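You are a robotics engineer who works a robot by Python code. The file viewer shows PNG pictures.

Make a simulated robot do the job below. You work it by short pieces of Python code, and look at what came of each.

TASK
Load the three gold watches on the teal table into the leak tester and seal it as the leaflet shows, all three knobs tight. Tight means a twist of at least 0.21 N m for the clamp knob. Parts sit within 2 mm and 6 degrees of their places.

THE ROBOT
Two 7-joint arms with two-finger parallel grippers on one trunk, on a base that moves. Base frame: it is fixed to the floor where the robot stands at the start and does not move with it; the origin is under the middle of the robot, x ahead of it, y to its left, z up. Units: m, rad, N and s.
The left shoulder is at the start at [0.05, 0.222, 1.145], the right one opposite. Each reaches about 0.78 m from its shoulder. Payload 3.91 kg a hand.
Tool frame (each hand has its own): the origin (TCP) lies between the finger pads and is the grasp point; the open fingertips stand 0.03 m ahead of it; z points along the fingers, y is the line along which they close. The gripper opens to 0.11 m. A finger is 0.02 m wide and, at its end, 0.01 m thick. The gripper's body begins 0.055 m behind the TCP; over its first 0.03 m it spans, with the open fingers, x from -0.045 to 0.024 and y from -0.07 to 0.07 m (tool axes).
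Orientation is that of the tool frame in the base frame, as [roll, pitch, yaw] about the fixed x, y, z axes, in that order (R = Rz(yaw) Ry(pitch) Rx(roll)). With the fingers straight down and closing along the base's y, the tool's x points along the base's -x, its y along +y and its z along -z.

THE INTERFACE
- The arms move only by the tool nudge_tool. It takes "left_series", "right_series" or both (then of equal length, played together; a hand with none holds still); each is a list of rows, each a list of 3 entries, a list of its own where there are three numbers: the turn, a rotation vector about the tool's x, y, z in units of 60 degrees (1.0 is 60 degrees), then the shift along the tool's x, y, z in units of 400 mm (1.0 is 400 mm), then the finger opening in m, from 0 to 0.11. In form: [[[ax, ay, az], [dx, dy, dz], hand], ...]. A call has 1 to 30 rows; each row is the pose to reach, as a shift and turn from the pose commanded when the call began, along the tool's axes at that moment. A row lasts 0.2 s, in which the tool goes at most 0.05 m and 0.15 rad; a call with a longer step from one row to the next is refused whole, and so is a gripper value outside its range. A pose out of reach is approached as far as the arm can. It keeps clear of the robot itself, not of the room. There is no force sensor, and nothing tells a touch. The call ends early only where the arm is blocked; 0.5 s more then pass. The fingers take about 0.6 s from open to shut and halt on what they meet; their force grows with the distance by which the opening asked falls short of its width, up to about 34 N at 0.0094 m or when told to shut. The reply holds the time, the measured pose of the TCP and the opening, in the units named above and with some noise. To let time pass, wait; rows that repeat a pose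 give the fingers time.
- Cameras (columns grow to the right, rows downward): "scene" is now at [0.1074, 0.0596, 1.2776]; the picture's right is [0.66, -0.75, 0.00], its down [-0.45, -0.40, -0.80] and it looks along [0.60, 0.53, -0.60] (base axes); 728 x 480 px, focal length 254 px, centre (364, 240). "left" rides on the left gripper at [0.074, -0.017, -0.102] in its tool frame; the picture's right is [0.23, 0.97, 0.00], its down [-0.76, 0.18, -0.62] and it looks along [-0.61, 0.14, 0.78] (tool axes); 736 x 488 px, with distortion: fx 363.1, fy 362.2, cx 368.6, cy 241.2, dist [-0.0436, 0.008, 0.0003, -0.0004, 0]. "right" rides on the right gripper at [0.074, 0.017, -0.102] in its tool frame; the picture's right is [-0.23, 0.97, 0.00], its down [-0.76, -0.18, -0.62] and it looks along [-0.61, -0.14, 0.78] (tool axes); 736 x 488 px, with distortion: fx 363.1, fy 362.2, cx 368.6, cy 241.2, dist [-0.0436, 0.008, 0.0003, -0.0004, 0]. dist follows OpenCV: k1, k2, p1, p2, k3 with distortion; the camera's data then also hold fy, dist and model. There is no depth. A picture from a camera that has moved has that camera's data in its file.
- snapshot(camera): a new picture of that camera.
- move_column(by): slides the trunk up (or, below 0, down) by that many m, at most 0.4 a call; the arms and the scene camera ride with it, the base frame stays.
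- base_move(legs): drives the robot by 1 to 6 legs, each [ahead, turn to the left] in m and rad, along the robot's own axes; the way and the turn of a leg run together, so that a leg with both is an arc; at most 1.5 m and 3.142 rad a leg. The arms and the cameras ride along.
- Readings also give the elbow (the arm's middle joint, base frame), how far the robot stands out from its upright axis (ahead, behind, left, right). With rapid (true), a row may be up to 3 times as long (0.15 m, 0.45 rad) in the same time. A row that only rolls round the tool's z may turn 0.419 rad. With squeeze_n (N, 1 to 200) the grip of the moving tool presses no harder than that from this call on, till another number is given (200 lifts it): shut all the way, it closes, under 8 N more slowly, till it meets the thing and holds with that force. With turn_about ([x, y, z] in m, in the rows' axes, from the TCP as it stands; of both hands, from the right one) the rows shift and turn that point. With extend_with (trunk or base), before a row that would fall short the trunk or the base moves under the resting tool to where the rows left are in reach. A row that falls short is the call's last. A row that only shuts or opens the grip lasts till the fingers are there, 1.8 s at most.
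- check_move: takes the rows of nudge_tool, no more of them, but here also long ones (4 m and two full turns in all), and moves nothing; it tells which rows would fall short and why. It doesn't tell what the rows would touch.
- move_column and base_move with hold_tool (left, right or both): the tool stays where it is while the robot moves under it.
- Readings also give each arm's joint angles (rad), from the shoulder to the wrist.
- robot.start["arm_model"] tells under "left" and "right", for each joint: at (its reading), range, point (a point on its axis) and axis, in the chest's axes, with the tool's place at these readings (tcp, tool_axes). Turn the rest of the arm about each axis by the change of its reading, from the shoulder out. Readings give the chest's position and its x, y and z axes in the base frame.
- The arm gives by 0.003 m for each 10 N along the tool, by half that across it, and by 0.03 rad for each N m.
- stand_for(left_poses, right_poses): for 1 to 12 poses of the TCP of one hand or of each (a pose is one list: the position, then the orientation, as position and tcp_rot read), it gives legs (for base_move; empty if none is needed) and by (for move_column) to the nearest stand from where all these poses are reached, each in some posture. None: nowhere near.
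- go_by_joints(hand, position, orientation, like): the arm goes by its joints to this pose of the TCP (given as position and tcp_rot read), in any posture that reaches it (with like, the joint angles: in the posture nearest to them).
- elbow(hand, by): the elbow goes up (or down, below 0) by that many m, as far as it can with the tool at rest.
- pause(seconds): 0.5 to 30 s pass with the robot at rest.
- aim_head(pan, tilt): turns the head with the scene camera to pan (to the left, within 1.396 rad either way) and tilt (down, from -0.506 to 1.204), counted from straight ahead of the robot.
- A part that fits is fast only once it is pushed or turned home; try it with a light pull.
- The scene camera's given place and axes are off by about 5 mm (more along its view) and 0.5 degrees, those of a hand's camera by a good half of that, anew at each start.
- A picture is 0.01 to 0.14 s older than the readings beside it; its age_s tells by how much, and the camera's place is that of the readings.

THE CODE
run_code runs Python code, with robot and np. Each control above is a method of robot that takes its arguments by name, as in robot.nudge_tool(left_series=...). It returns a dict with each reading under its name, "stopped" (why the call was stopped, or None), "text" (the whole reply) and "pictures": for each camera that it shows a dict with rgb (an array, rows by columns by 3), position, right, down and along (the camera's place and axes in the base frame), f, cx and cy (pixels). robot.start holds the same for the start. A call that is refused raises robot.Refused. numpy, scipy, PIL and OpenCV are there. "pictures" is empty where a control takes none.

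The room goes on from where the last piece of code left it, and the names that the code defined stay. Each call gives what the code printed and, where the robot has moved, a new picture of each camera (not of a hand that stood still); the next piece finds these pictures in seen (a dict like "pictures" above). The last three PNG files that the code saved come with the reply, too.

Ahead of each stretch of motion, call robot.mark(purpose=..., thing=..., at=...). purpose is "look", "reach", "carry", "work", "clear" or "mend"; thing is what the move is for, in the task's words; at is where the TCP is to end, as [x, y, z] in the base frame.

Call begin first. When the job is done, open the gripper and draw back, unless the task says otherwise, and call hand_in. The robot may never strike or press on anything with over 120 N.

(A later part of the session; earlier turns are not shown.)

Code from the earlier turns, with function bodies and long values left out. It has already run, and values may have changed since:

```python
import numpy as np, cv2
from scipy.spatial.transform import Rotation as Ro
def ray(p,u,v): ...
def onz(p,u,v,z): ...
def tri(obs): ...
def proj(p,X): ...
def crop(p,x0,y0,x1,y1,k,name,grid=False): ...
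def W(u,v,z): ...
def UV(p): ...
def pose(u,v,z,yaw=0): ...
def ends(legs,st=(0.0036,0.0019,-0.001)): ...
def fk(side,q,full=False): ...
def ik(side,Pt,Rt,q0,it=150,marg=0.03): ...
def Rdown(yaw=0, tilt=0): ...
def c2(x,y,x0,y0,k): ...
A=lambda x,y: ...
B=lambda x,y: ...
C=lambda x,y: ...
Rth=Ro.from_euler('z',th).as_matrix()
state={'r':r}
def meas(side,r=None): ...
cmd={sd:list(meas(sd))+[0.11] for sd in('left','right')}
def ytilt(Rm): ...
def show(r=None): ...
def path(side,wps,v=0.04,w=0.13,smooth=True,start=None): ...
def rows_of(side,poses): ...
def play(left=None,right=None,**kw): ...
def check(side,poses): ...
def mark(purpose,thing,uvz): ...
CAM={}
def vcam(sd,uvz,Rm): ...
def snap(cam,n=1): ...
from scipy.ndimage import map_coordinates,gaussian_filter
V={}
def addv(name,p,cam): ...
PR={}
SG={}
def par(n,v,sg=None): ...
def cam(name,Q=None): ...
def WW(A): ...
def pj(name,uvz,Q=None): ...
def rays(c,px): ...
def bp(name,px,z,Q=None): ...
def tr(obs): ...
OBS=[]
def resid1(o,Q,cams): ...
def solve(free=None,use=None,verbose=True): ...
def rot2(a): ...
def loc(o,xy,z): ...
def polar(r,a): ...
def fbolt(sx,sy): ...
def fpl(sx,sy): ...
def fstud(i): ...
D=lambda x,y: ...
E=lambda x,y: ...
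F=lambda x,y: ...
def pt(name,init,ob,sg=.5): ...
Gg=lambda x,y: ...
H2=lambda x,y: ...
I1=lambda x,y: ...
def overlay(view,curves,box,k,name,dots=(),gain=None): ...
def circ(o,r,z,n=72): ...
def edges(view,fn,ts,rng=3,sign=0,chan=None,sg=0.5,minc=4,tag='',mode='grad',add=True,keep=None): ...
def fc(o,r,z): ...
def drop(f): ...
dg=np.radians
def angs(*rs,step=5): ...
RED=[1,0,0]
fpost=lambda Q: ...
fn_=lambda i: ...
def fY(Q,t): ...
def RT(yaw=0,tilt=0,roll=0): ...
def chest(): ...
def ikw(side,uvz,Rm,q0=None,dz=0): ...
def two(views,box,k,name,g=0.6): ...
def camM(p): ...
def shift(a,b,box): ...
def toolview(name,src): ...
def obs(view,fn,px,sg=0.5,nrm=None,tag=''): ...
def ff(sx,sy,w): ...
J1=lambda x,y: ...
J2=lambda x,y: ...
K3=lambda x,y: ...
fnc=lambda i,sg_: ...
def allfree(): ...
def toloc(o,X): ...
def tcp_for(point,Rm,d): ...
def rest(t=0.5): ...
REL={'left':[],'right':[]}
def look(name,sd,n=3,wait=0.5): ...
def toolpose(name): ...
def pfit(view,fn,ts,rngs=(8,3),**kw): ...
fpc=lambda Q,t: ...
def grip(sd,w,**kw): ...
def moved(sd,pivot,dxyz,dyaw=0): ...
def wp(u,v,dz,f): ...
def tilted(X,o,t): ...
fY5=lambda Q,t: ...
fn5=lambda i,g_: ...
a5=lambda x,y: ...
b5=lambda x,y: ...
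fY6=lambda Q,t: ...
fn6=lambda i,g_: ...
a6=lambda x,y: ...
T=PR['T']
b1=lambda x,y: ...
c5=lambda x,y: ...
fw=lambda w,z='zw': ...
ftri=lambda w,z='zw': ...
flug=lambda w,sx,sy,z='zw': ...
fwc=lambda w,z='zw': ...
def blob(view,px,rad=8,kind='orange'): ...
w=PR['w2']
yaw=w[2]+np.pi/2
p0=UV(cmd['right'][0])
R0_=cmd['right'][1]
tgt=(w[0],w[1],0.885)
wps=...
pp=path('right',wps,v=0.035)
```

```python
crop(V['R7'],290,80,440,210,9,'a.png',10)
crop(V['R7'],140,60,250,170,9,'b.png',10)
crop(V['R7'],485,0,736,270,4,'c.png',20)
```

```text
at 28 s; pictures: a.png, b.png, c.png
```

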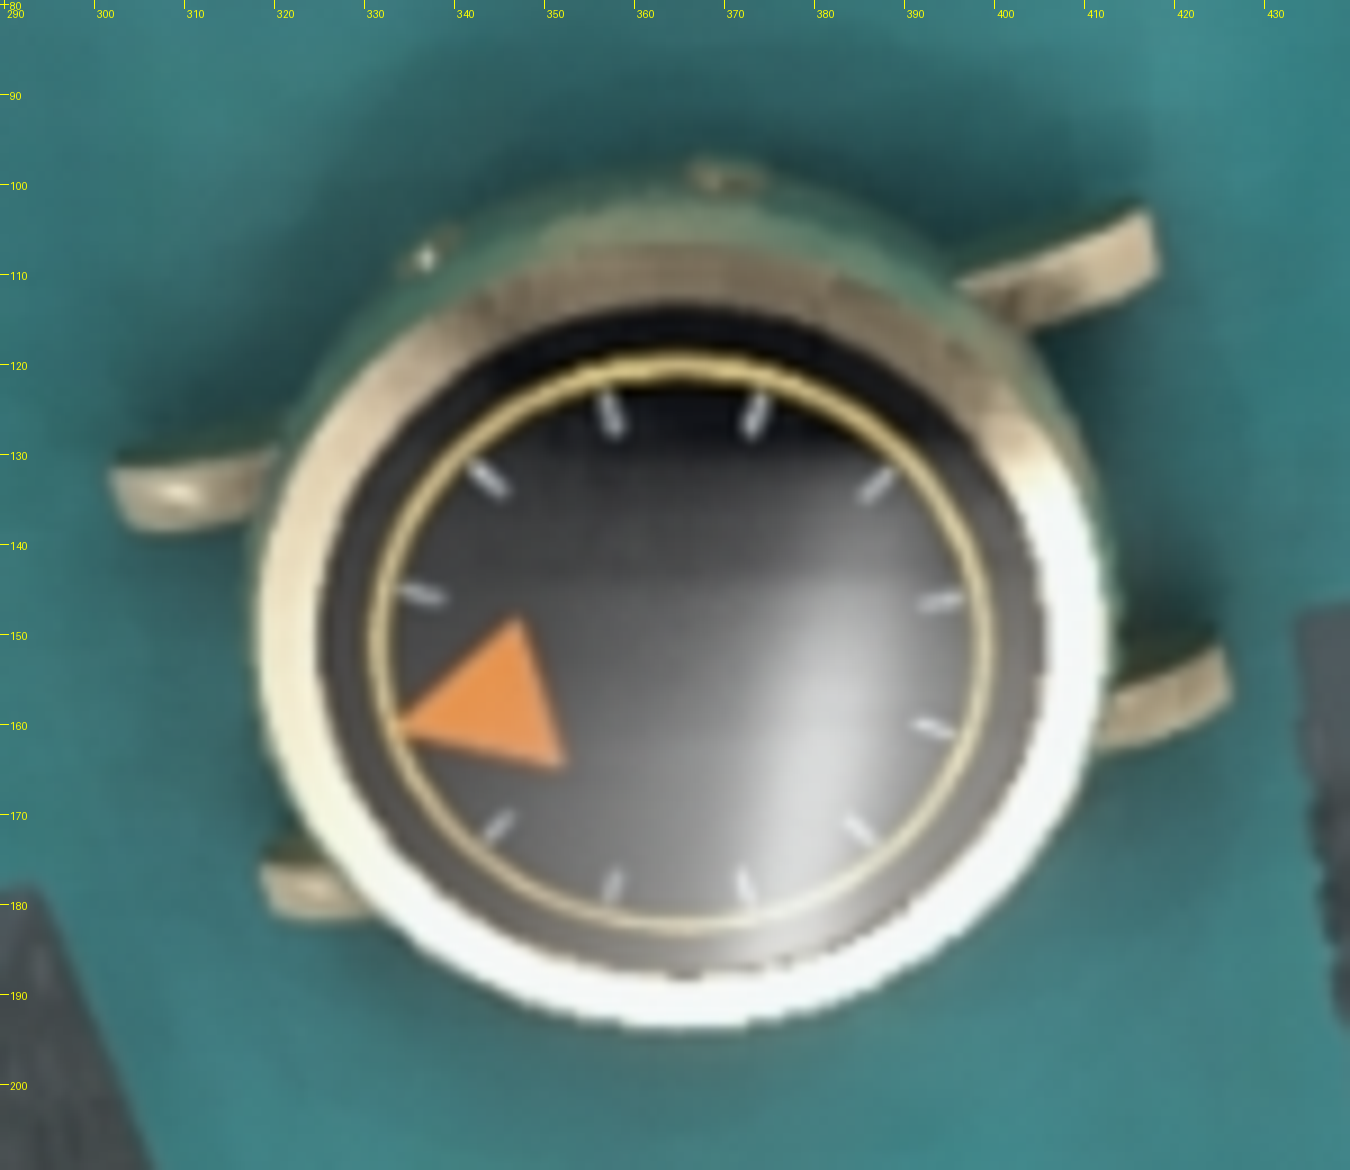

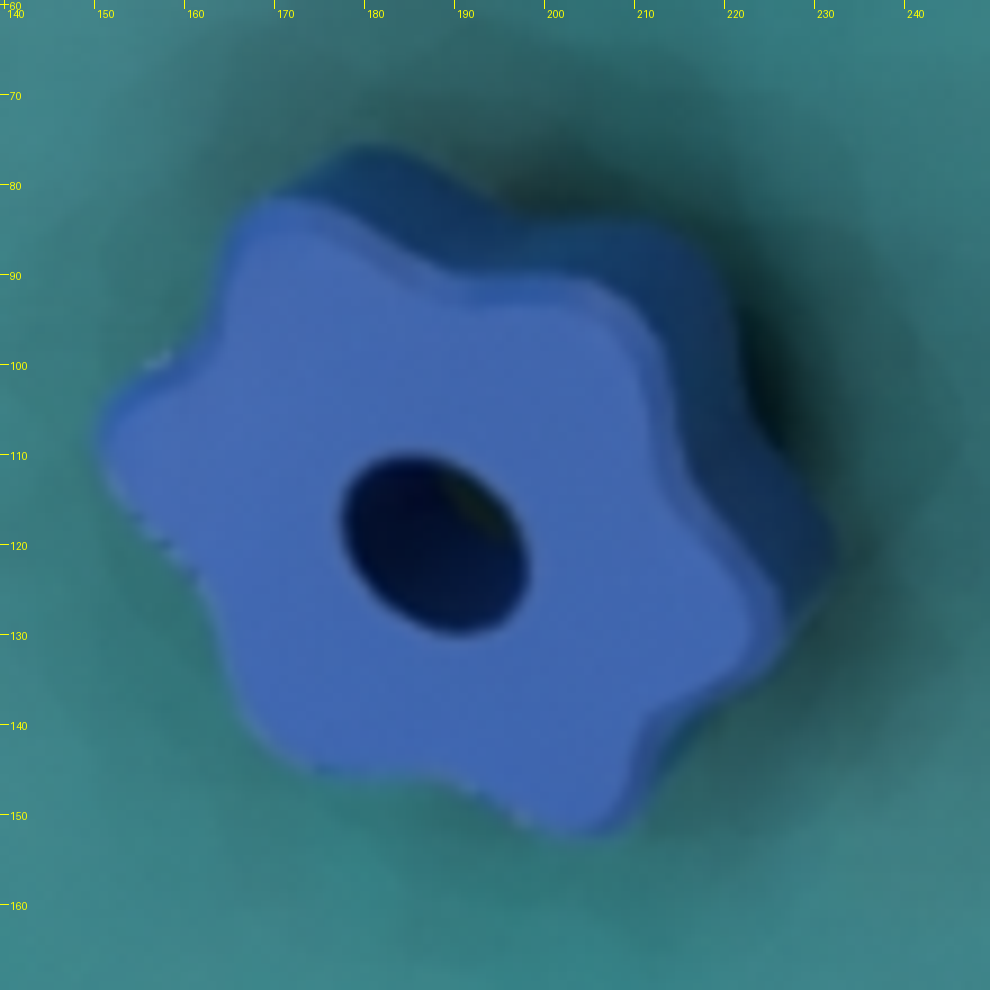

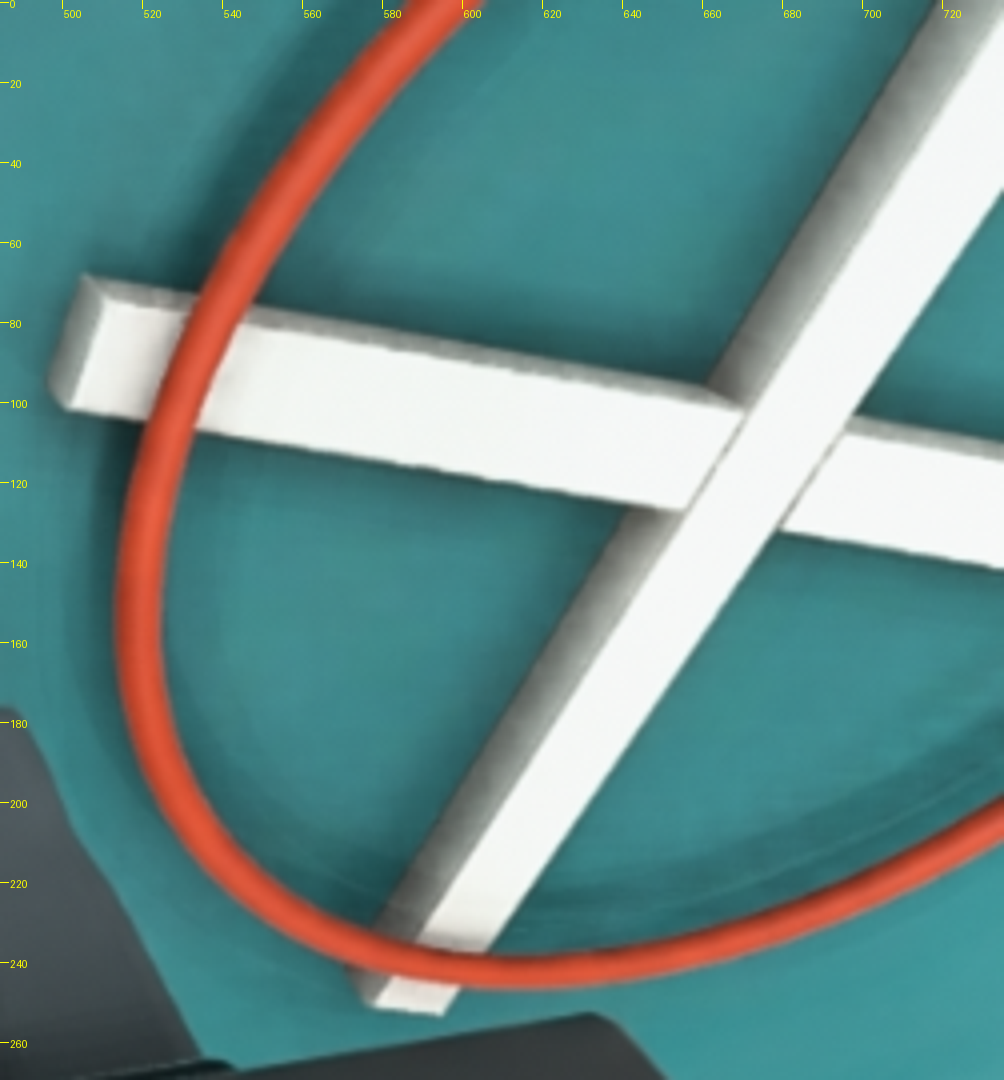

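```python
a7=lambda x,y:c2(x,y,290,80,9);b7=lambda x,y:c2(x,y,140,60,9);c7=lambda x,y:c2(x,y,485,0,4)
drop(lambda o:o[5] in('we','lug'))
par('rd',0.017);par('rt',0.0125)
fd=lambda w,z='zw':(lambda Q,t:loc(Q[w],polar(Q['rd'][0],t),Q[z][0]))
ftk=lambda w,ks,z='zw':(lambda Q:loc(Q[w],polar(Q['rt'][0],-np.array(ks)*np.pi/6),Q[z][0]+Q['tri'][1]))
def ticks(view,w,z='zw',ks=range(1,12),rad=3.5,add=True):
    g=V[view]['rgb'].astype(float)[...,2];g=gaussian_filter(g,0.6)-gaussian_filter(g,2.5);out=[];kk=[]
    for k,q in zip(ks,pj(view,ftk(w,list(ks),z)(PR))):
        for it in range(3):
            x,y=np.round(q).astype(int);yy,xx=np.mgrid[y-5:y+6,x-5:x+6];sub=g[y-5:y+6,x-5:x+6]*(np.hypot(xx-q[0],yy-q[1])<=rad)
            wv=np.clip(sub-0.3*sub.max(),0,None)
            if wv.sum()<=0:break
            q=np.array([(wv*xx).sum(),(wv*yy).sum()])/wv.sum()
        if sub.max()>6: out.append(q);kk.append(k)
    if add and kk: obs(view,ftk(w,kk,z),out,0.6,tag='tk')
    return kk
obs('R7',ftri('w2'),blob('R7',a7(490,705),14),.4,tag='tri')
obs('R7',ftk('w2',range(1,12)),[a7(*p) for p in[(421,594),(488,478),(611,415),(757,416),(877,485),(940,602),(933,727),(858,829),(744,885),(613,886),(498,828)]],.6,tag='tk')
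obs('R7',lambda Q:Q['k1'][None],b7(436,545),.3,tag='k1')
solve(free=[n for n in allfree() if n not in('rd','rw','lug')],verbose=['w2','zw','rt','tri'])
for it in range(2):
    drop(lambda o:o[5]=='we')
    for v,w in[('R1','w1'),('R1','w2'),('R5','w1'),('L1','w3'),('R7','w2')]: edges(v,fd(w),angs((0,360),step=12),(3 if v=='R7' else 1.6),chan=RED,tag='we',sign=(1 if it>=0 else 0)*int(np.sign(1)))
    solve(free=[n for n in allfree() if n not in('lug','rw')],verbose=['w1','w2','w3','zw','tri','rd','rt','k1'] if it else False)
w=PR['w2']
overlay('R7',[fd('w2')(PR,angs((0,360),step=10)),ftk('w2',range(12))(PR),circ(w,.0205,.834,36),circ(w,.0205,.82,36)],(290,80,440,210),7,'a.png')
lugtips=dict(a=[(108,470),(128,527)],b=[(1147,210),(1160,268)],c=[(1222,647),(1233,700)],d=[(260,866),(272,910)])
lugroot=dict(a=[(278,452),(262,512)],b=[(955,287),(1030,330)])
for z in(.821,.824,.827):
    print(z,[(toloc(w,bp('R7',[a7(*p) for p in ps_],z))*1e3).round(1).tolist() for ps_ in lugtips.values()])
for z in(.826,.829,.832):
    print(z,[(toloc(w,bp('R7',[a7(*p) for p in ps_],z))*1e3).round(1).tolist() for ps_ in lugroot.values()])
```

```text
w2 [ 0.1362 -0.2791 -2.7575] +- [0.0006 0.0007 0.0063]
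zw [0.8347] +- [2.2361]
tri [ 0.0103 -0.0004] +- [2.0000e-04 2.2361e+00]
rt [0.0135] +- [0.0001]
rms px 0.26 worst [('R1', 'k1', 1.35), ('S2', 'leafBR', 0.84), ('R6', 'n', 0.68), ('S2', 's', 0.64), ('R1', 'leafBR', 0.6), ('S2', 's', 0.56)]
k1 [ 0.0593 -0.2721  0.8386] +- [0.0006 0.0006 0.0009]
w1 [ 0.1003 -0.1866 -1.1376] +- [0.0005 0.0006 0.0247]
w2 [ 0.1362 -0.2791 -2.7578] +- [0.0006 0.0006 0.0063]
w3 [0.2795 0.2741 1.4775] +- [0.0012 0.0007 0.0887]
zw [0.8345] +- [0.0009]
tri [ 0.0103 -0.0001] +- [0.0002 0.0002]
rd [0.016] +- [0.0001]
rt [0.0135] +- [0.0001]
rms px 0.26 worst [('R1', 'k1', 1.51), ('S2', 'leafBR', 0.83), ('R6', 'n', 0.68), ('S2', 's', 0.66), ('R1', 'leafBR', 0.57), ('S2', 's', 0.54)]
0.821 [[[28.6, -12.1], [28.7, -8.8]], [[-27.5, -12.3], [-27.7, -9.1]], [[-27.6, 12.6], [-27.7, 15.9]], [[28.6, 12.6], [28.8, 15.6]]]
0.824 [[[27.8, -13.1], [27.9, -9.9]], [[-27.4, -13.3], [-27.6, -10.2]], [[-27.5, 11.1], [-27.6, 14.3]], [[27.7, 11.1], [28.0, 14.0]]]
0.827 [[[26.9, -14.2], [27.0, -11.0]], [[-27.3, -14.3], [-27.4, -11.3]], [[-27.3, 9.6], [-27.4, 12.8]], [[26.8, 9.7], [27.1, 12.5]]]
0.826 [[[18.3, -12.6], [20.2, -9.7]], [[-17.3, -12.5], [-20.6, -9.4]]]
0.829 [[[17.6, -13.6], [19.5, -10.8]], [[-17.4, -13.6], [-20.5, -10.6]]]
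0.832 [[[17.0, -14.7], [18.7, -11.9]], [[-17.4, -14.6], [-20.5, -11.7]]]
at 28 s; pictures: a.png
```

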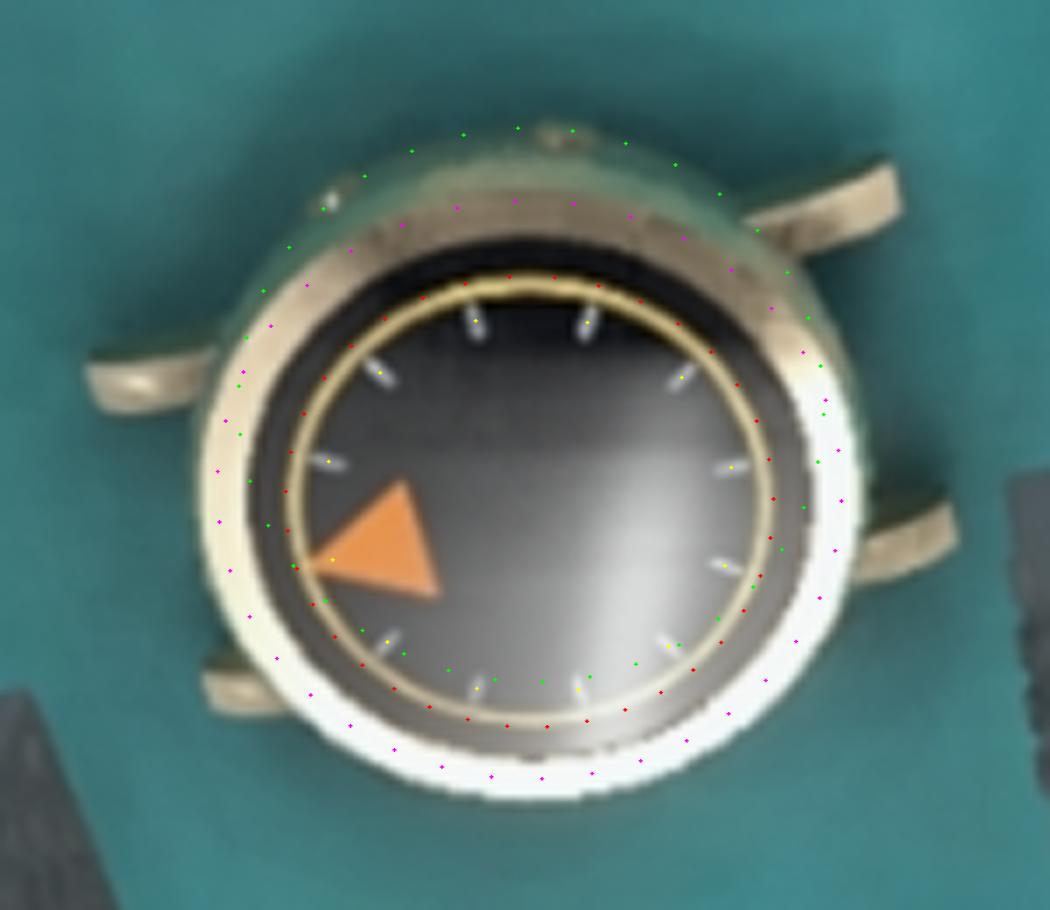

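```python
def truetool(view):
    c=cam(view);f=cam('FR' if V[view]['cam']=='right' else 'FL')
    Mc=np.array([c['right'],c['down'],c['along']]).T;Mf=Rth.T@np.array([f['right'],f['down'],f['along']]).T;of=UV(f['position'])
    Rm=Mc@Mf.T
    return UV(c['position']-Rm@of),Rm
def goal(sd,view,uvz,Rm):
    """commanded pose that brings the tool, as seen in view, to the wanted pose"""
    p,Rv=truetool(view);p0,R0_=V[view].get('cmd',(UV(cmd[sd][0]),cmd[sd][1]))
    return tuple(p0+np.array(uvz)-p),Rm@Rv.T@R0_
def look(name,sd,n=3,wait=0.5):
    if wait: rest(wait)
    addv(name,snap(sd,n),sd);V[name]['r']={k:v for k,v in state['r'].items() if k!='pictures'}
    if sd!='scene':
        V[name]['cmd']=(UV(cmd[sd][0]),cmd[sd][1].copy())
        tp,Rm=meas(sd);o=Rm.T@(V[name]['position']-tp);dr=Ro.from_matrix(Rm.T@camM(V[name])@CAM[sd][1].T).as_rotvec();REL[sd].append(np.r_[o,dr])
p,Rv=truetool('R7');print(p,ytilt(Rv),UV(cmd['right'][0]))
for v in('R4','R5','R6'):print(v,(truetool(v)[0]-UV(V[v]['r']['right_position'])).round(4),np.round(ytilt(truetool(v)[1]),4),np.round(ytilt(meas('right',V[v]['r'])[1]),4))
w=PR['w2'];ZT=0.82
g,Rg=goal('right','R7',(w[0],w[1],ZT+0.006+0.0298),RT(w[2]+np.pi/2,0))
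mark('reach','the first gold watch',g)
r=play(right=path('right',[((g[0],g[1],g[2]+0.018),Rg,0.06),(g,Rg,0.06)],v=0.012));look('R8','right');show()
def fitwatch(view,w,z='zw',first=None,free=None,verbose=True):
    q=pj(view,ftri(w,z)(PR))[0] if first is None else first
    obs(view,ftri(w,z),blob(view,q,16),.4,tag='tri')
    fr=free or allfree()
    solve(free=[n for n in fr if n in(w,'n_'+view)],verbose=False)
    for it in range(2):
        drop(lambda o:o[0]==view and o[5] in('we','tk'))
        edges(view,fd(w,z),angs((0,360),step=12),3 if it==0 else 1.5,chan=RED,tag='we',sign=1,minc=8)
        if it: ticks(view,w,z)
        solve(free=fr,verbose=[w,z] if it and verbose else False)
FIX=('zt','rgo','lug','rw')
fitwatch('R8','w2')
def rel(view,X):
    p,Rv=truetool(view);return ((np.atleast_2d(X)-p)@Rv*1e3).round(2)
w=PR['w2'];print('watch in tool mm',rel('R8',[w[0],w[1],PR['zw'][0]]),'yaw err',ytilt(truetool('R8')[1])[0]-w[2]-np.pi/2,ytilt(truetool('R8')[1]))
crop(V['R8'],260,110,470,260,7,'a.png',10)
```

```text
[ 0.13756513 -0.2826057   0.88507787] (-1.202002914895051, 0.00531390393360052, -0.00036932916672722453) [ 0.13729515 -0.28159267  0.885     ]
R4 [-0.0006  0.0005 -0.0014] [-0.1008  0.1482  0.0018] [-0.0994  0.148   0.0016]
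R5 [ 0.      0.0001 -0.0008] [-0.811   0.1497  0.0015] [-0.8104  0.15    0.0026]
R6 [0.0011 0.     0.0004] [-8.169e-01  1.487e-01  2.000e-04] [-0.8176  0.152   0.0016]
left uvz [-0.0511  0.2419  1.1496] yaw,tilt,roll [0.124 0.001 0.001] w 0.1101 err mm [0. 0. 0.] rot [0. 0. 0.] q [0.276, 2.117, 0.672, 2.485, -0.496, 1.616, -2.077]
right uvz [ 0.1365 -0.2783  0.8544] yaw,tilt,roll [-1.186 -0.003  0.006] w 0.06 err mm [ 0.6 -0.1 -1.3] rot [-0.    -0.006  0.001] q [1.496, 1.471, -1.911, 2.306, -1.862, 1.269, -0.949]
t 30.1 stopped None chest z 1.1464
w2 [ 0.1362 -0.2791 -2.758 ] +- [0.0005 0.0006 0.0044]
zw [0.8347] +- [0.0009]
rms px 0.26 worst [('R1', 'k1', 1.52), ('S2', 'leafBR', 0.83), ('R6', 'n', 0.68), ('S2', 's', 0.66), ('R1', 'leafBR', 0.57), ('S2', 's', 0.54)]
watch in tool mm [[-0.13 -0.63 21.12]] yaw err 0.002274993359975941 (-1.1849588413352548, -0.005688290622083585, 0.004524136163112746)
at 30 s; pictures: scene, right, a.png
```

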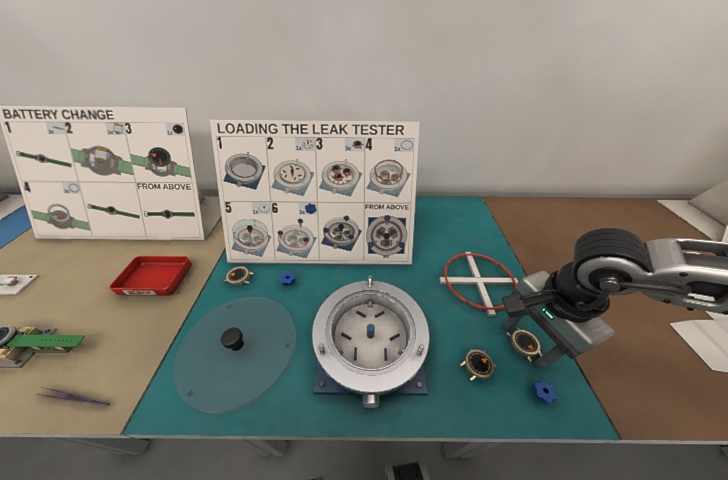

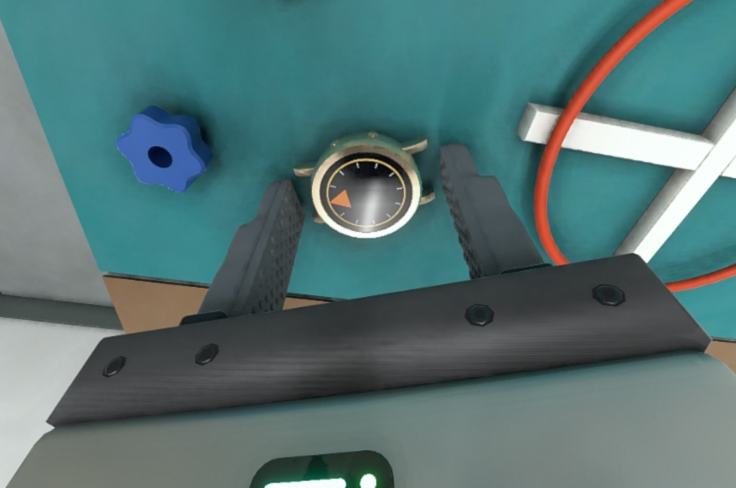

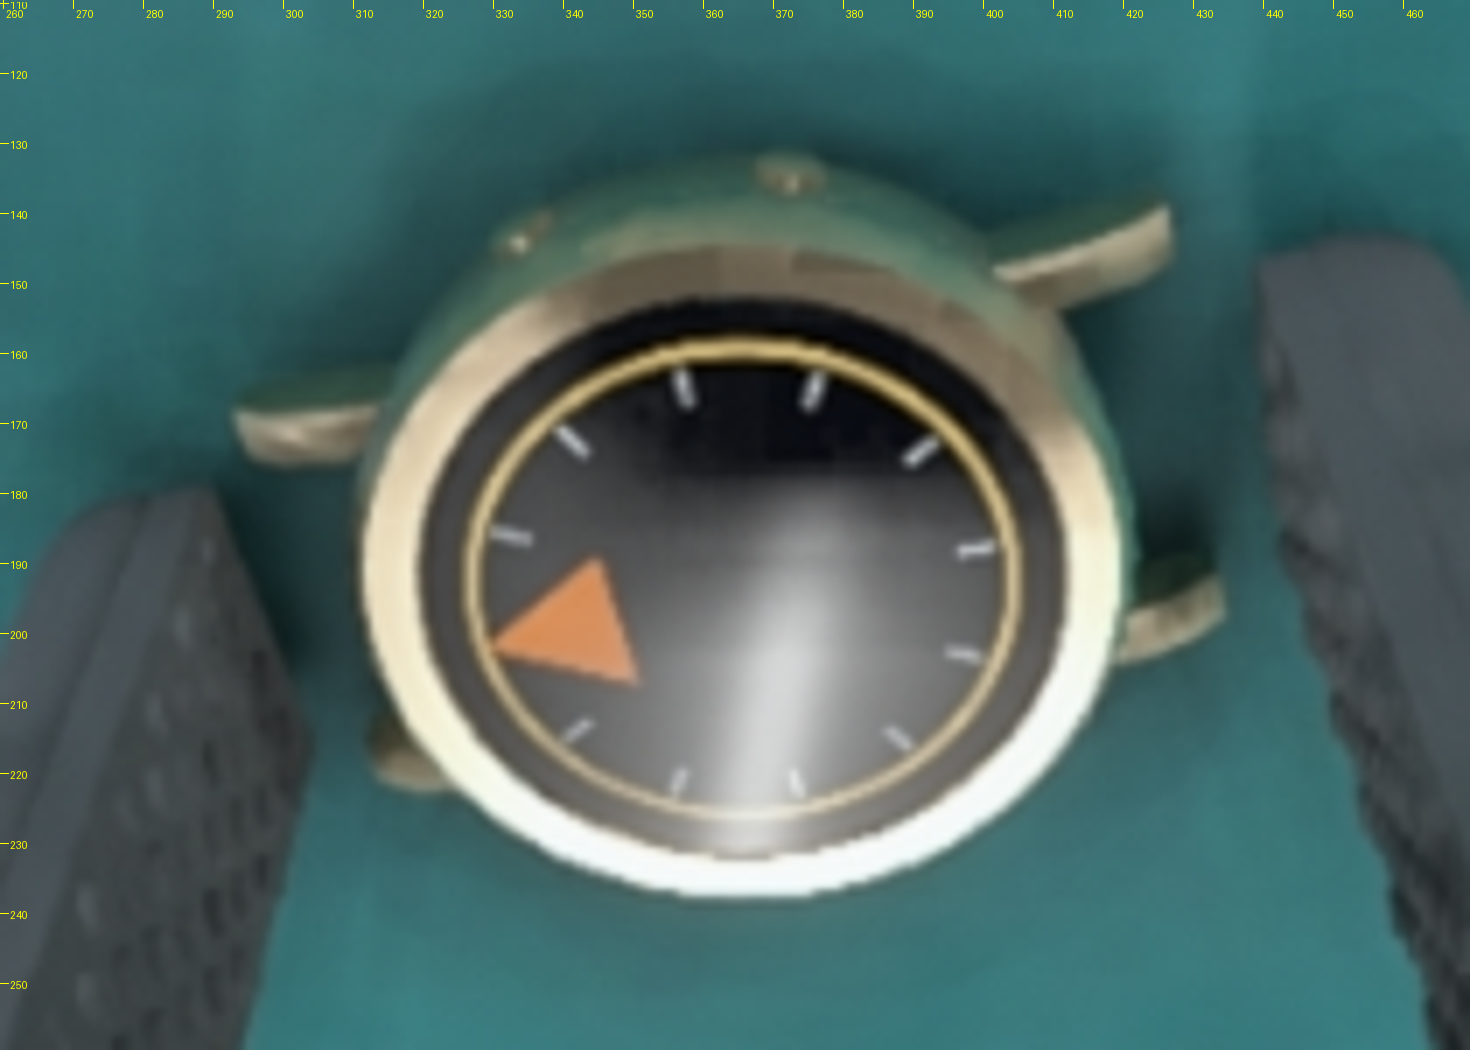

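```python
r=grip('right',0.0,squeeze_n=20);print(r['right_gripper_width'])
def slot(k,Yn='Y6'):
    Yp=PR[Yn];a=Yp[2]-2*np.pi/3+k*np.pi/3;return np.array([Yp[0]+.0343*np.cos(a),Yp[1]+.0343*np.sin(a),a-np.pi/2])
def wrap(a): return (a+np.pi)%(2*np.pi)-np.pi
w=PR['w2'];sl=slot(-1);dy=wrap(sl[2]-w[2]);print(sl,dy)
piv=(w[0],w[1],0.83)
def wp(u,v,dz,f,sd='right'): return (*moved(sd,piv,(u-piv[0],v-piv[1],dz),dy*f),0.0)
if r['right_gripper_width']<0.046:
    wps=[wp(w[0],w[1],0.02,0),wp(w[0]+.004,w[1]+0.04,0.065,.2),wp(sl[0]-.005,sl[1]-0.09,0.082,.7),wp(sl[0],sl[1]-0.012,0.078,1),wp(sl[0],sl[1],0.058,1),wp(sl[0],sl[1],0.030,1)]
    pp=path('right',wps,v=0.03);print(len(pp),check('right',pp))
    mark('carry','the first gold watch',wps[-1][0])
    r=play(right=pp);look('R9','right');show()
    print(shift(V['R8'],V['R9'],(325,155,405,228)))
```

```text
0.044
[ 0.16292424 -0.03894831 -2.6258526 ] 0.13217756343120568
12 every row is in reach
left uvz [-0.0511  0.2419  1.1496] yaw,tilt,roll [0.124 0.001 0.001] w 0.1101 err mm [0. 0. 0.] rot [0. 0. 0.] q [0.279, 2.121, 0.67, 2.48, -0.49, 1.62, -2.082]
right uvz [ 0.1632 -0.0389  0.8848] yaw,tilt,roll [-1.058e+00 -7.000e-03 -1.000e-03] w 0.044 err mm [ 0.7 -0.8 -0.9] rot [ 0.001  0.002 -0.003] q [1.593, 0.552, -1.838, 2.072, -1.676, 1.332, -0.428]
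t 34.7 stopped None chest z 1.1441
[ 1.0479971 -0.1795935]
at 35 s; pictures: scene, right
```

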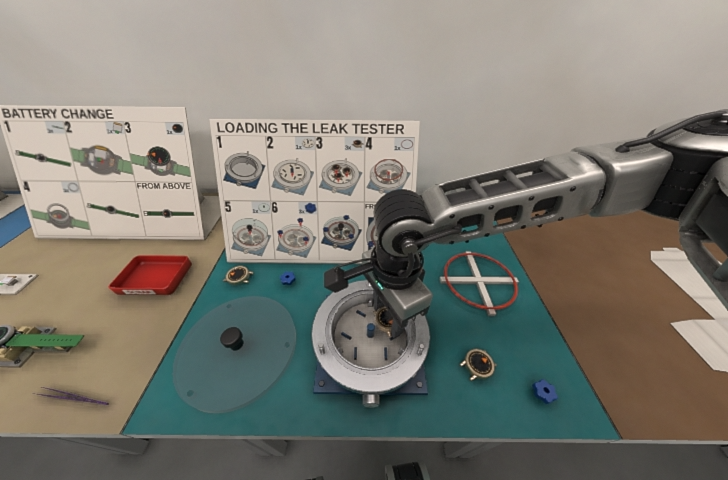

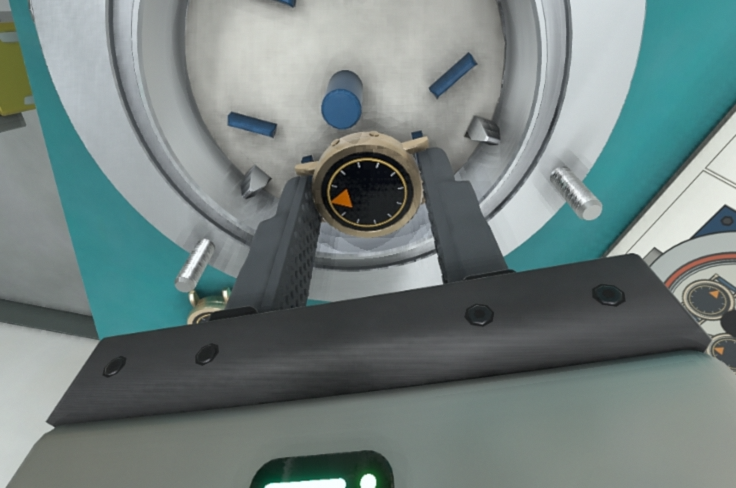

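```python
crop(V['R4'],280,50,450,110,9,'a.png',10)
crop(V['R9'],215,40,515,210,5,'b.png',10)
par('h2',[*sl]);par('zh2',0.8647)
fitwatch('R9','h2','zh2',first=(343,199))
```

```text
h2 [ 0.1625 -0.0386 -2.6295] +- [0.0007 0.0008 0.0058]
zh2 [0.864] +- [0.0011]
rms px 0.26 worst [('R1', 'k1', 1.52), ('S2', 'leafBR', 0.83), ('R6', 'n', 0.68), ('S2', 's', 0.66), ('R1', 'leafBR', 0.58), ('S2', 's', 0.54)]
at 35 s; pictures: a.png, b.png
```

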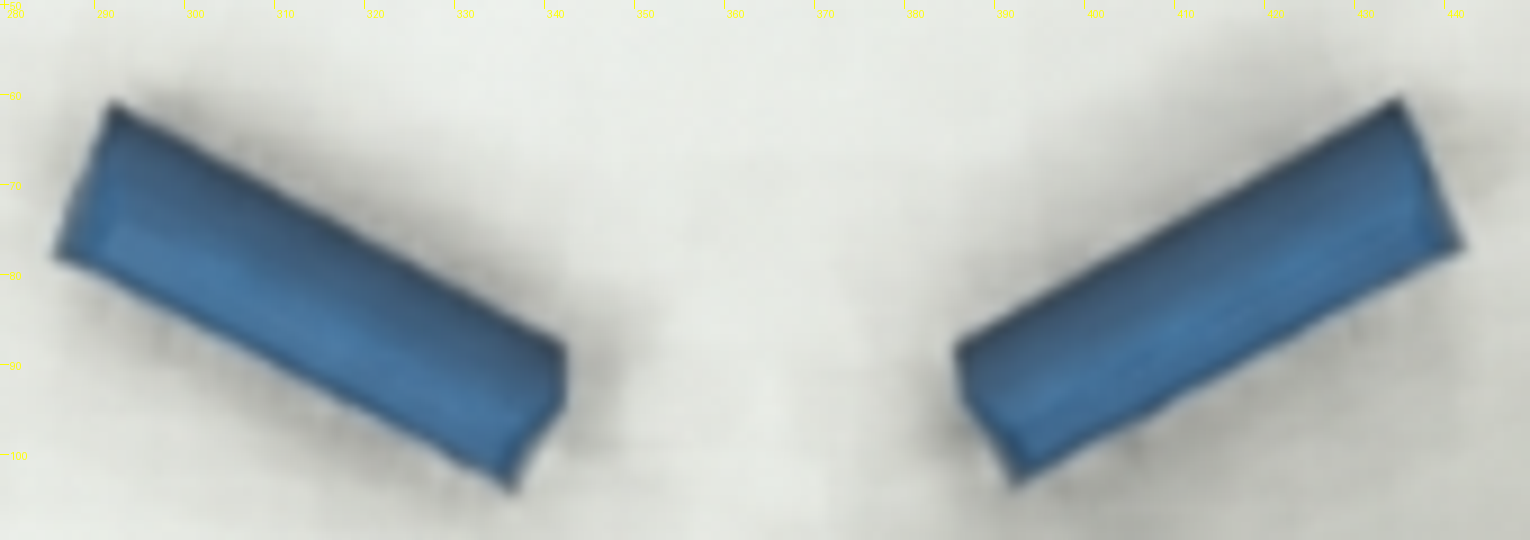

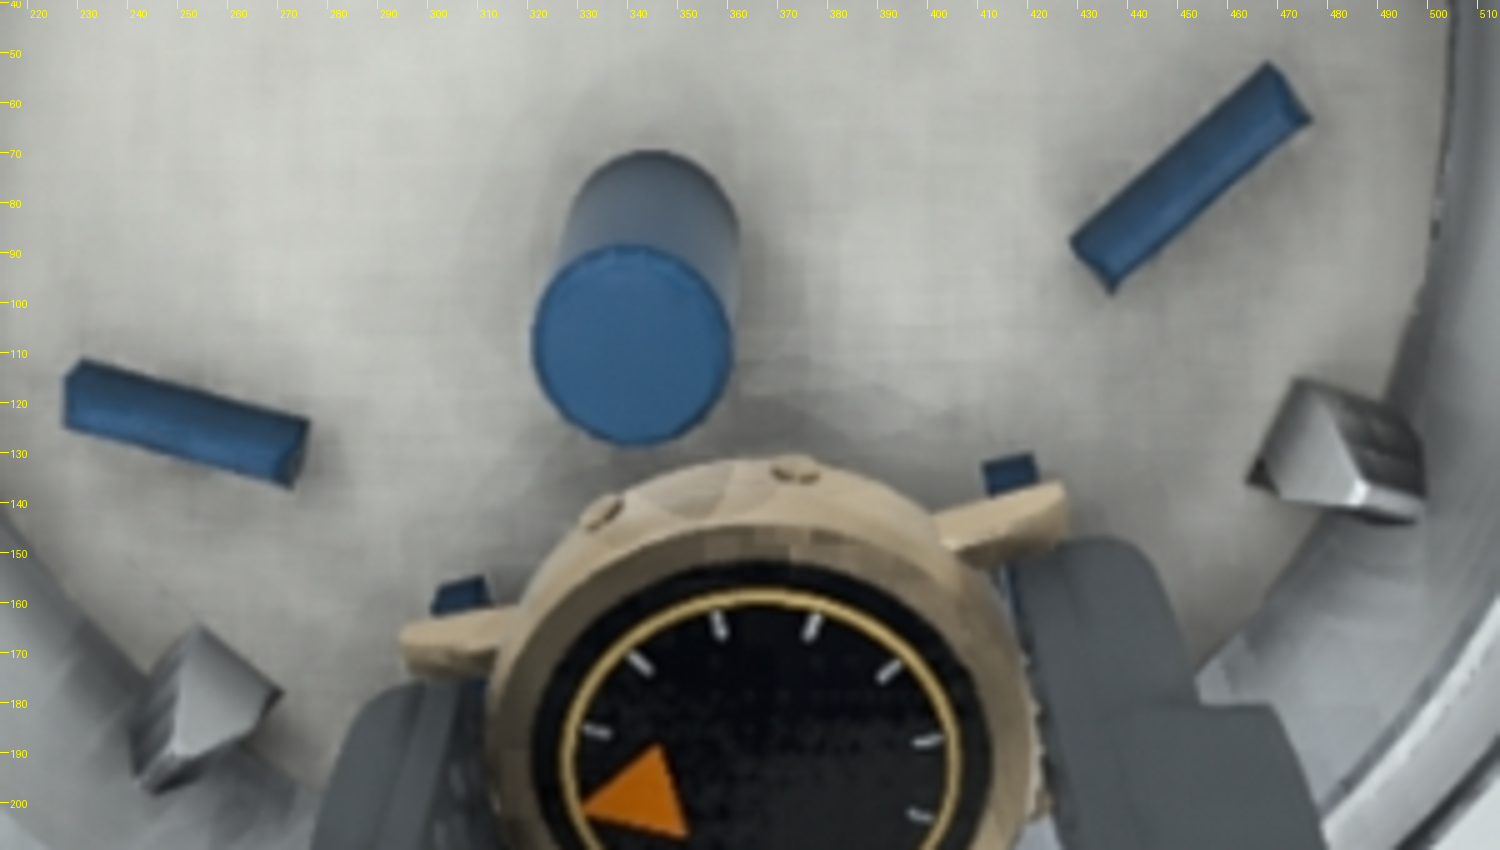

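```python
par('rail',[0.0243,0.0443,0.0228,0.027,0.0245,0.004]) # r0,r1,t_in,t_out,t_top,h
par('Y9',PR['Y6'].copy());par('zY9',0.8367);par('hpost',0.0266);par('rpost',0.0068)
def frail(Yn,zn,k,sy,end,kind):
    # k: odd multiple of 60 deg from notch 0
    def f(Q):
        R_=Q['rail'];y={'in':R_[2],'out':R_[3],'top':R_[4],'topout':R_[3]}[kind];z=R_[5] if kind.startswith('top') else 0
        return loc(Q[Yn]+[0,0,k*np.pi/3],[R_[end],sy*y],Q[zn][0]+z)
    return f
def near(view,px,Yn,zn,end,kind):
    c=[(np.linalg.norm(pj(view,frail(Yn,zn,k,sy,end,kind)(PR))[0]-px),k,sy) for k in(1,3,5) for sy in(-1,1)];d,k,sy=min(c);return d,frail(Yn,zn,k,sy,end,kind)
a4=lambda x,y:np.array(c2(x,y,280,50,9));b9=lambda x,y:np.array(c2(x,y,215,40,5))
for px,end,kind in[(a4(112,98),1,'out'),(a4(568,345),0,'out'),(a4(568,402),0,'in'),(a4(513,495),0,'top'),(a4(52,258),1,'top'),(a4(1400,93),1,'out'),(a4(952,349),0,'out'),(a4(961,400),0,'in'),(a4(1016,491),0,'top'),(a4(1468,248),1,'top')]:
    d,f=near('R4',px,'Y','zY',end,kind);print(round(d,1),end=' ');obs('R4',f,px,tag='rail')
solve(free=[n for n in allfree() if n not in('Y9','zY9','hpost','rpost')],verbose=['rail'])
rl=lambda Yn,zn:[np.vstack([frail(Yn,zn,k,sy,e,kd)(PR) for k in(1,3,5) for sy in(-1,1) for e in(0,1)]) for kd in('in','out','top','topout')]
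fpo=lambda Yn,zn:(lambda Q,t:loc(Q[Yn],polar(Q['rpost'][0],t),Q[zn][0]+Q['hpost'][0]))
overlay('R9',rl('Y9','zY9')+[fpo('Y9','zY9')(PR,angs((0,360),step=15))],(215,40,515,210),5,'a.png');
```

```text
1.0 0.9 6.3 6.0 6.7 1.3 0.3 5.6 6.1 6.4 rail [0.0242 0.044  0.0248 0.0272 0.0215 0.0024] +- [0.0001 0.0002 0.0002 0.0002 0.0005 0.0009]
rms px 0.27 worst [('R1', 'k1', 1.52), ('R4', 'rail', 1.33), ('R4', 'rail', 0.89), ('R4', 'rail', 0.86), ('S2', 'leafBR', 0.83), ('R6', 'n', 0.68)]
at 35 s; pictures: a.png
```

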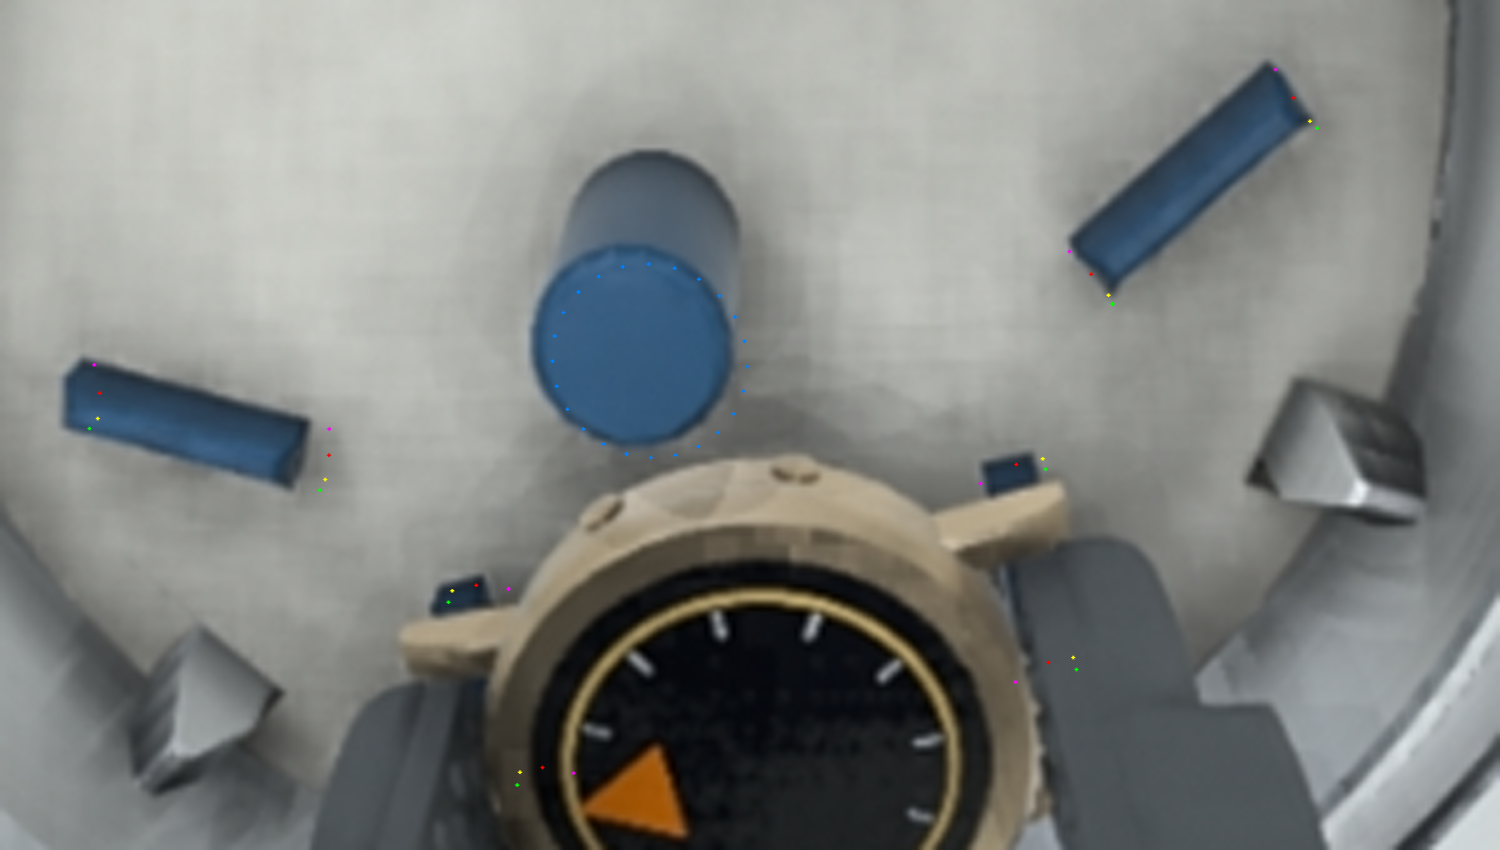

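```python
drop(lambda o:o[5]=='rail')
par('rail',[0.0242,0.044,0.0228,0.0272,0.003])
def frail(Yn,zn,k,sy,end,kind):
    def f(Q):
        R_=Q['rail'];y={'in':R_[2],'out':R_[3],'top':R_[2],'topout':R_[3]}[kind];z=R_[4] if kind.startswith('top') else 0
        return loc(Q[Yn]+[0,0,k*np.pi/3],[R_[end],sy*y],Q[zn][0]+z)
    return f
for px,end,kind in[(a4(112,98),1,'out'),(a4(568,345),0,'out'),(a4(568,402),0,'topout'),(a4(513,495),0,'top'),(a4(52,258),1,'top'),(a4(1400,93),1,'out'),(a4(952,349),0,'out'),(a4(961,400),0,'topout'),(a4(1016,491),0,'top'),(a4(1468,248),1,'top')]:
    d,f=near('R4',px,'Y','zY',end,kind);obs('R4',f,px,tag='rail')
for px,end,kind in[(b9(83,357),1,'in'),(b9(63,376),1,'top'),(b9(63,426),1,'topout'),(b9(293,492),0,'topout'),(b9(311,421),0,'in'),(b9(1270,60),1,'in'),(b9(1069,241),0,'in'),(b9(1111,297),0,'topout'),(b9(1313,120),1,'topout'),(b9(981,465),0,'in'),(b9(1032,452),0,'out'),(b9(485,574),0,'in'),(b9(436,586),0,'out')]:
    d,f=near('R9',px,'Y9','zY9',end,kind);print(round(d,1),end=' ');obs('R9',f,px,tag='rail')
obs('R9',lambda Q:loc(Q['Y9'],[0,0],Q['zY9'][0]+Q['hpost'][0]),b9(632,346),tag='post')
OBS.append(('R9',lambda Q:np.array([[0.15,0,0.84+(Q['zY9'][0]-Q['zY6'][0])]]),np.zeros((1,2)),None,1,'dummy'));OBS.pop()
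SG['zY9']=(np.array([0.8367]),np.array([0.0006]));SG['hpost']=(np.array([0.0266]),np.array([0.0005]))
edges('R9',fc('T','rfl','zfl'),angs((20,60),(170,225)),5,chan=RED,tag='fl')
obs('R9',fstud(0),(591.5,210.5),1,tag='s');obs('R9',fstud(2),(184.5,284),1,tag='s')
FIX=('zt','rgo','lug','rw','rpost')
solve(free=allfree(),verbose=['rail','Y9','zY9','h2','zh2','T','hpost','zfl','Y6','zY6','zY'])
def slot(k,Yn='Y9'):
    Yp=PR[Yn];a=Yp[2]-2*np.pi/3+k*np.pi/3;rr=PR['rail'][:2].mean();return np.array([Yp[0]+rr*np.cos(a),Yp[1]+rr*np.sin(a),a-np.pi/2])
print(slot(-1),PR['h2'],rel('R9',[*PR['h2'][:2],PR['zh2'][0]]),ytilt(truetool('R9')[1]))
overlay('R9',rl('Y9','zY9')+[fpo('Y9','zY9')(PR,angs((0,360),step=15))],(215,40,515,210),5,'a.png');
```

```text
4.5 5.6 4.9 5.0 4.9 3.8 3.2 2.0 2.4 2.7 2.7 2.9 3.4 T [ 0.1454 -0.0081 -0.0039] +- [0.0004 0.0004 0.0016]
zfl [0.8651] +- [0.0006]
zY [0.8253] +- [0.0006]
Y6 [ 0.146  -0.009   2.0867] +- [0.0005 0.0005 0.0024]
zY6 [0.8367] +- [0.0006]
h2 [ 0.1635 -0.0391 -2.6296] +- [0.0005 0.0006 0.0057]
zh2 [0.8638] +- [0.0009]
rail [0.0246 0.044  0.0228 0.0272 0.0049] +- [0.0001 0.0001 0.0001 0.0001 0.0002]
Y9 [ 0.1455 -0.0088  2.0854] +- [0.0005 0.0004 0.0022]
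zY9 [0.8369] +- [0.0005]
hpost [0.0263] +- [0.0004]
rms px 0.26 worst [('R1', 'k1', 1.52), ('R9', 's', 1.33), ('S2', 'leafBR', 0.82), ('R6', 'n', 0.69), ('S2', 's', 0.65), ('R1', 'leafBR', 0.57)]
[ 0.16242425 -0.03863919 -2.62703692] [ 0.16345913 -0.03907528 -2.62961504] [[-0.26 -0.13 21.14]] (-1.0584520770337427, -0.00781257407998284, -0.0002758866447119348)
at 35 s; pictures: a.png
```

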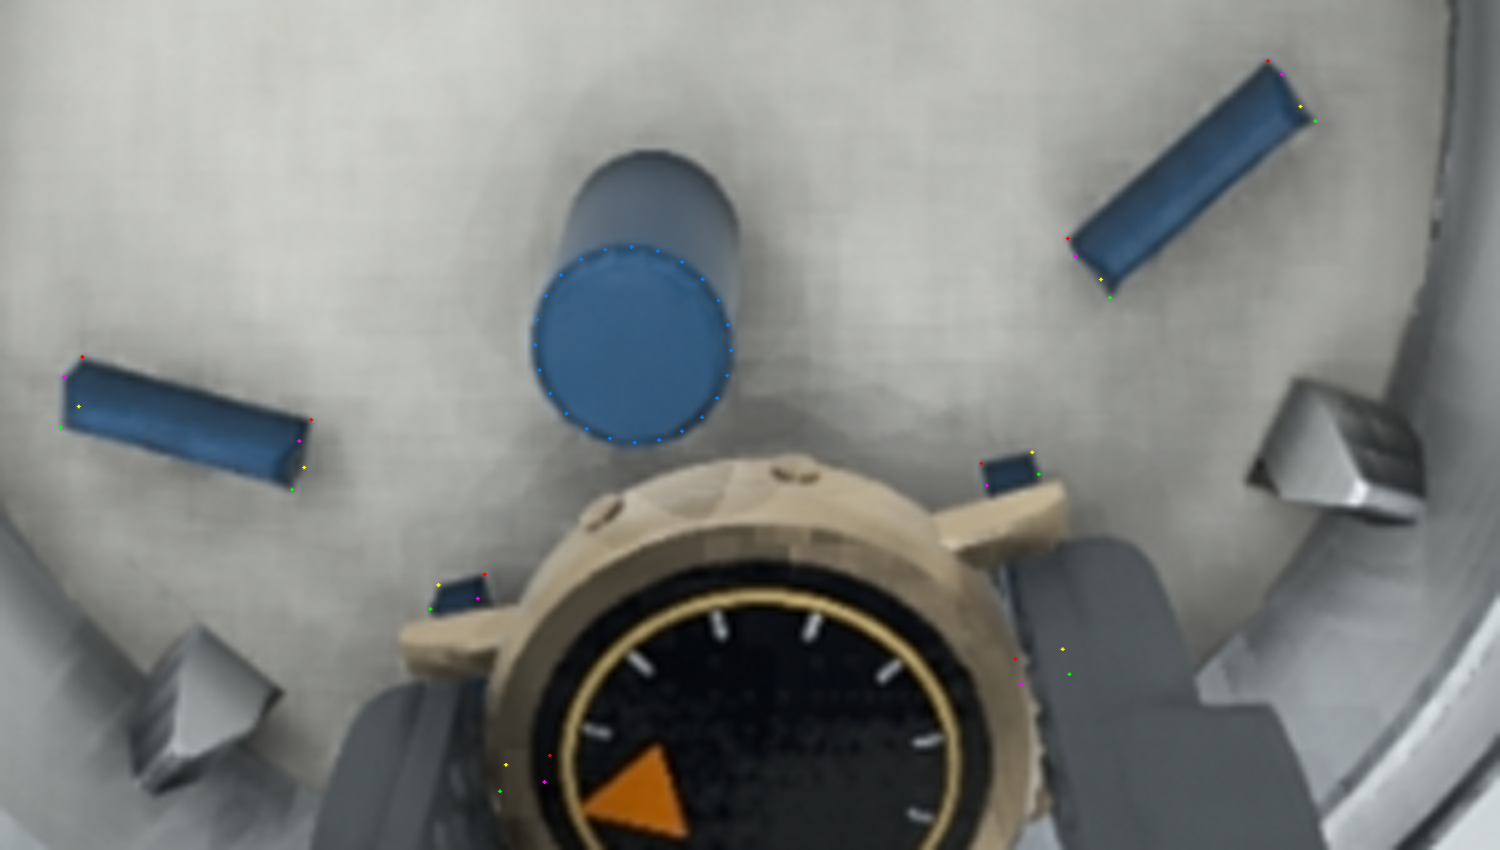

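```python
def seat(sd,h,zh,sl,name,extra=0.0):
    hp=PR[h];piv=(hp[0],hp[1],0.85);d=sl[:2]-hp[:2];dy=wrap(sl[2]-hp[2]);dz=PR['zY9'][0]+(PR['zw'][0]-ZT)-PR[zh][0]-extra;print('corr',d.round(4),round(dy,4),round(dz,4))
    wps=[(*moved(sd,piv,(*d,-0.002),dy),0),(*moved(sd,piv,(*d,dz),dy),0)]
    mark('carry',name,wps[-1][0])
    pp=path(sd,wps[:1],smooth=False)+path(sd,wps[1:],v=0.004,start=(W(*wps[0][0]),wps[0][1],0))
    return play(**{sd:pp})
r=seat('right','h2','zh2',slot(-1),'the first gold watch');look('R10','right');show()
par('s2',slot(-1));par('zs2',0.8516)
def railobs(view,Yn,zn,items,rng=3):
    """edge points along the long base/top edges of rails"""
    for k,sy,kind in items:
        def f(Q,t,k=k,sy=sy,kind=kind):
            a=frail(Yn,zn,k,sy,0,kind)(Q);b=frail(Yn,zn,k,sy,1,kind)(Q);return a+np.array(t)[:,None]*(b-a)
        edges(view,f,np.linspace(.15,.85,5),rng,chan=RED,tag='rail',minc=8)
fitwatch('R10','s2','zs2',first=(343,199))
overlay('R10',rl('Y9','zY9')+[fpo('Y9','zY9')(PR,angs((0,360),step=15))],(200,50,530,260),4,'a.png');
print(rel('R10',[*PR['s2'][:2],PR['zs2'][0]]))
```

```text
corr [-0.001   0.0004] 0.0026 -0.0125
left uvz [-0.0514  0.2418  1.1495] yaw,tilt,roll [0.124 0.001 0.001] w 0.1101 err mm [-0.4 -0.1 -0.1] rot [0. 0. 0.] q [0.279, 2.121, 0.67, 2.48, -0.49, 1.618, -2.08]
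right uvz [ 0.1623 -0.0373  0.8751] yaw,tilt,roll [-1.048 -0.004 -0.002] w 0.044 err mm [0.8 0.3 1.9] rot [-0.002  0.001  0.004] q [1.571, 0.543, -1.854, 2.061, -1.703, 1.319, -0.431]
t 36.4 stopped None chest z 1.1441
s2 [ 0.1627 -0.0371 -2.6185] +- [0.0007 0.0007 0.0058]
zs2 [0.8543] +- [0.001]
rms px 0.26 worst [('R1', 'k1', 1.52), ('R9', 's', 1.34), ('S2', 'leafBR', 0.82), ('R6', 'n', 0.69), ('S2', 's', 0.65), ('R1', 'leafBR', 0.57)]
[[-0.22 -0.13 21.12]]
at 36 s; pictures: scene, right, a.png
```

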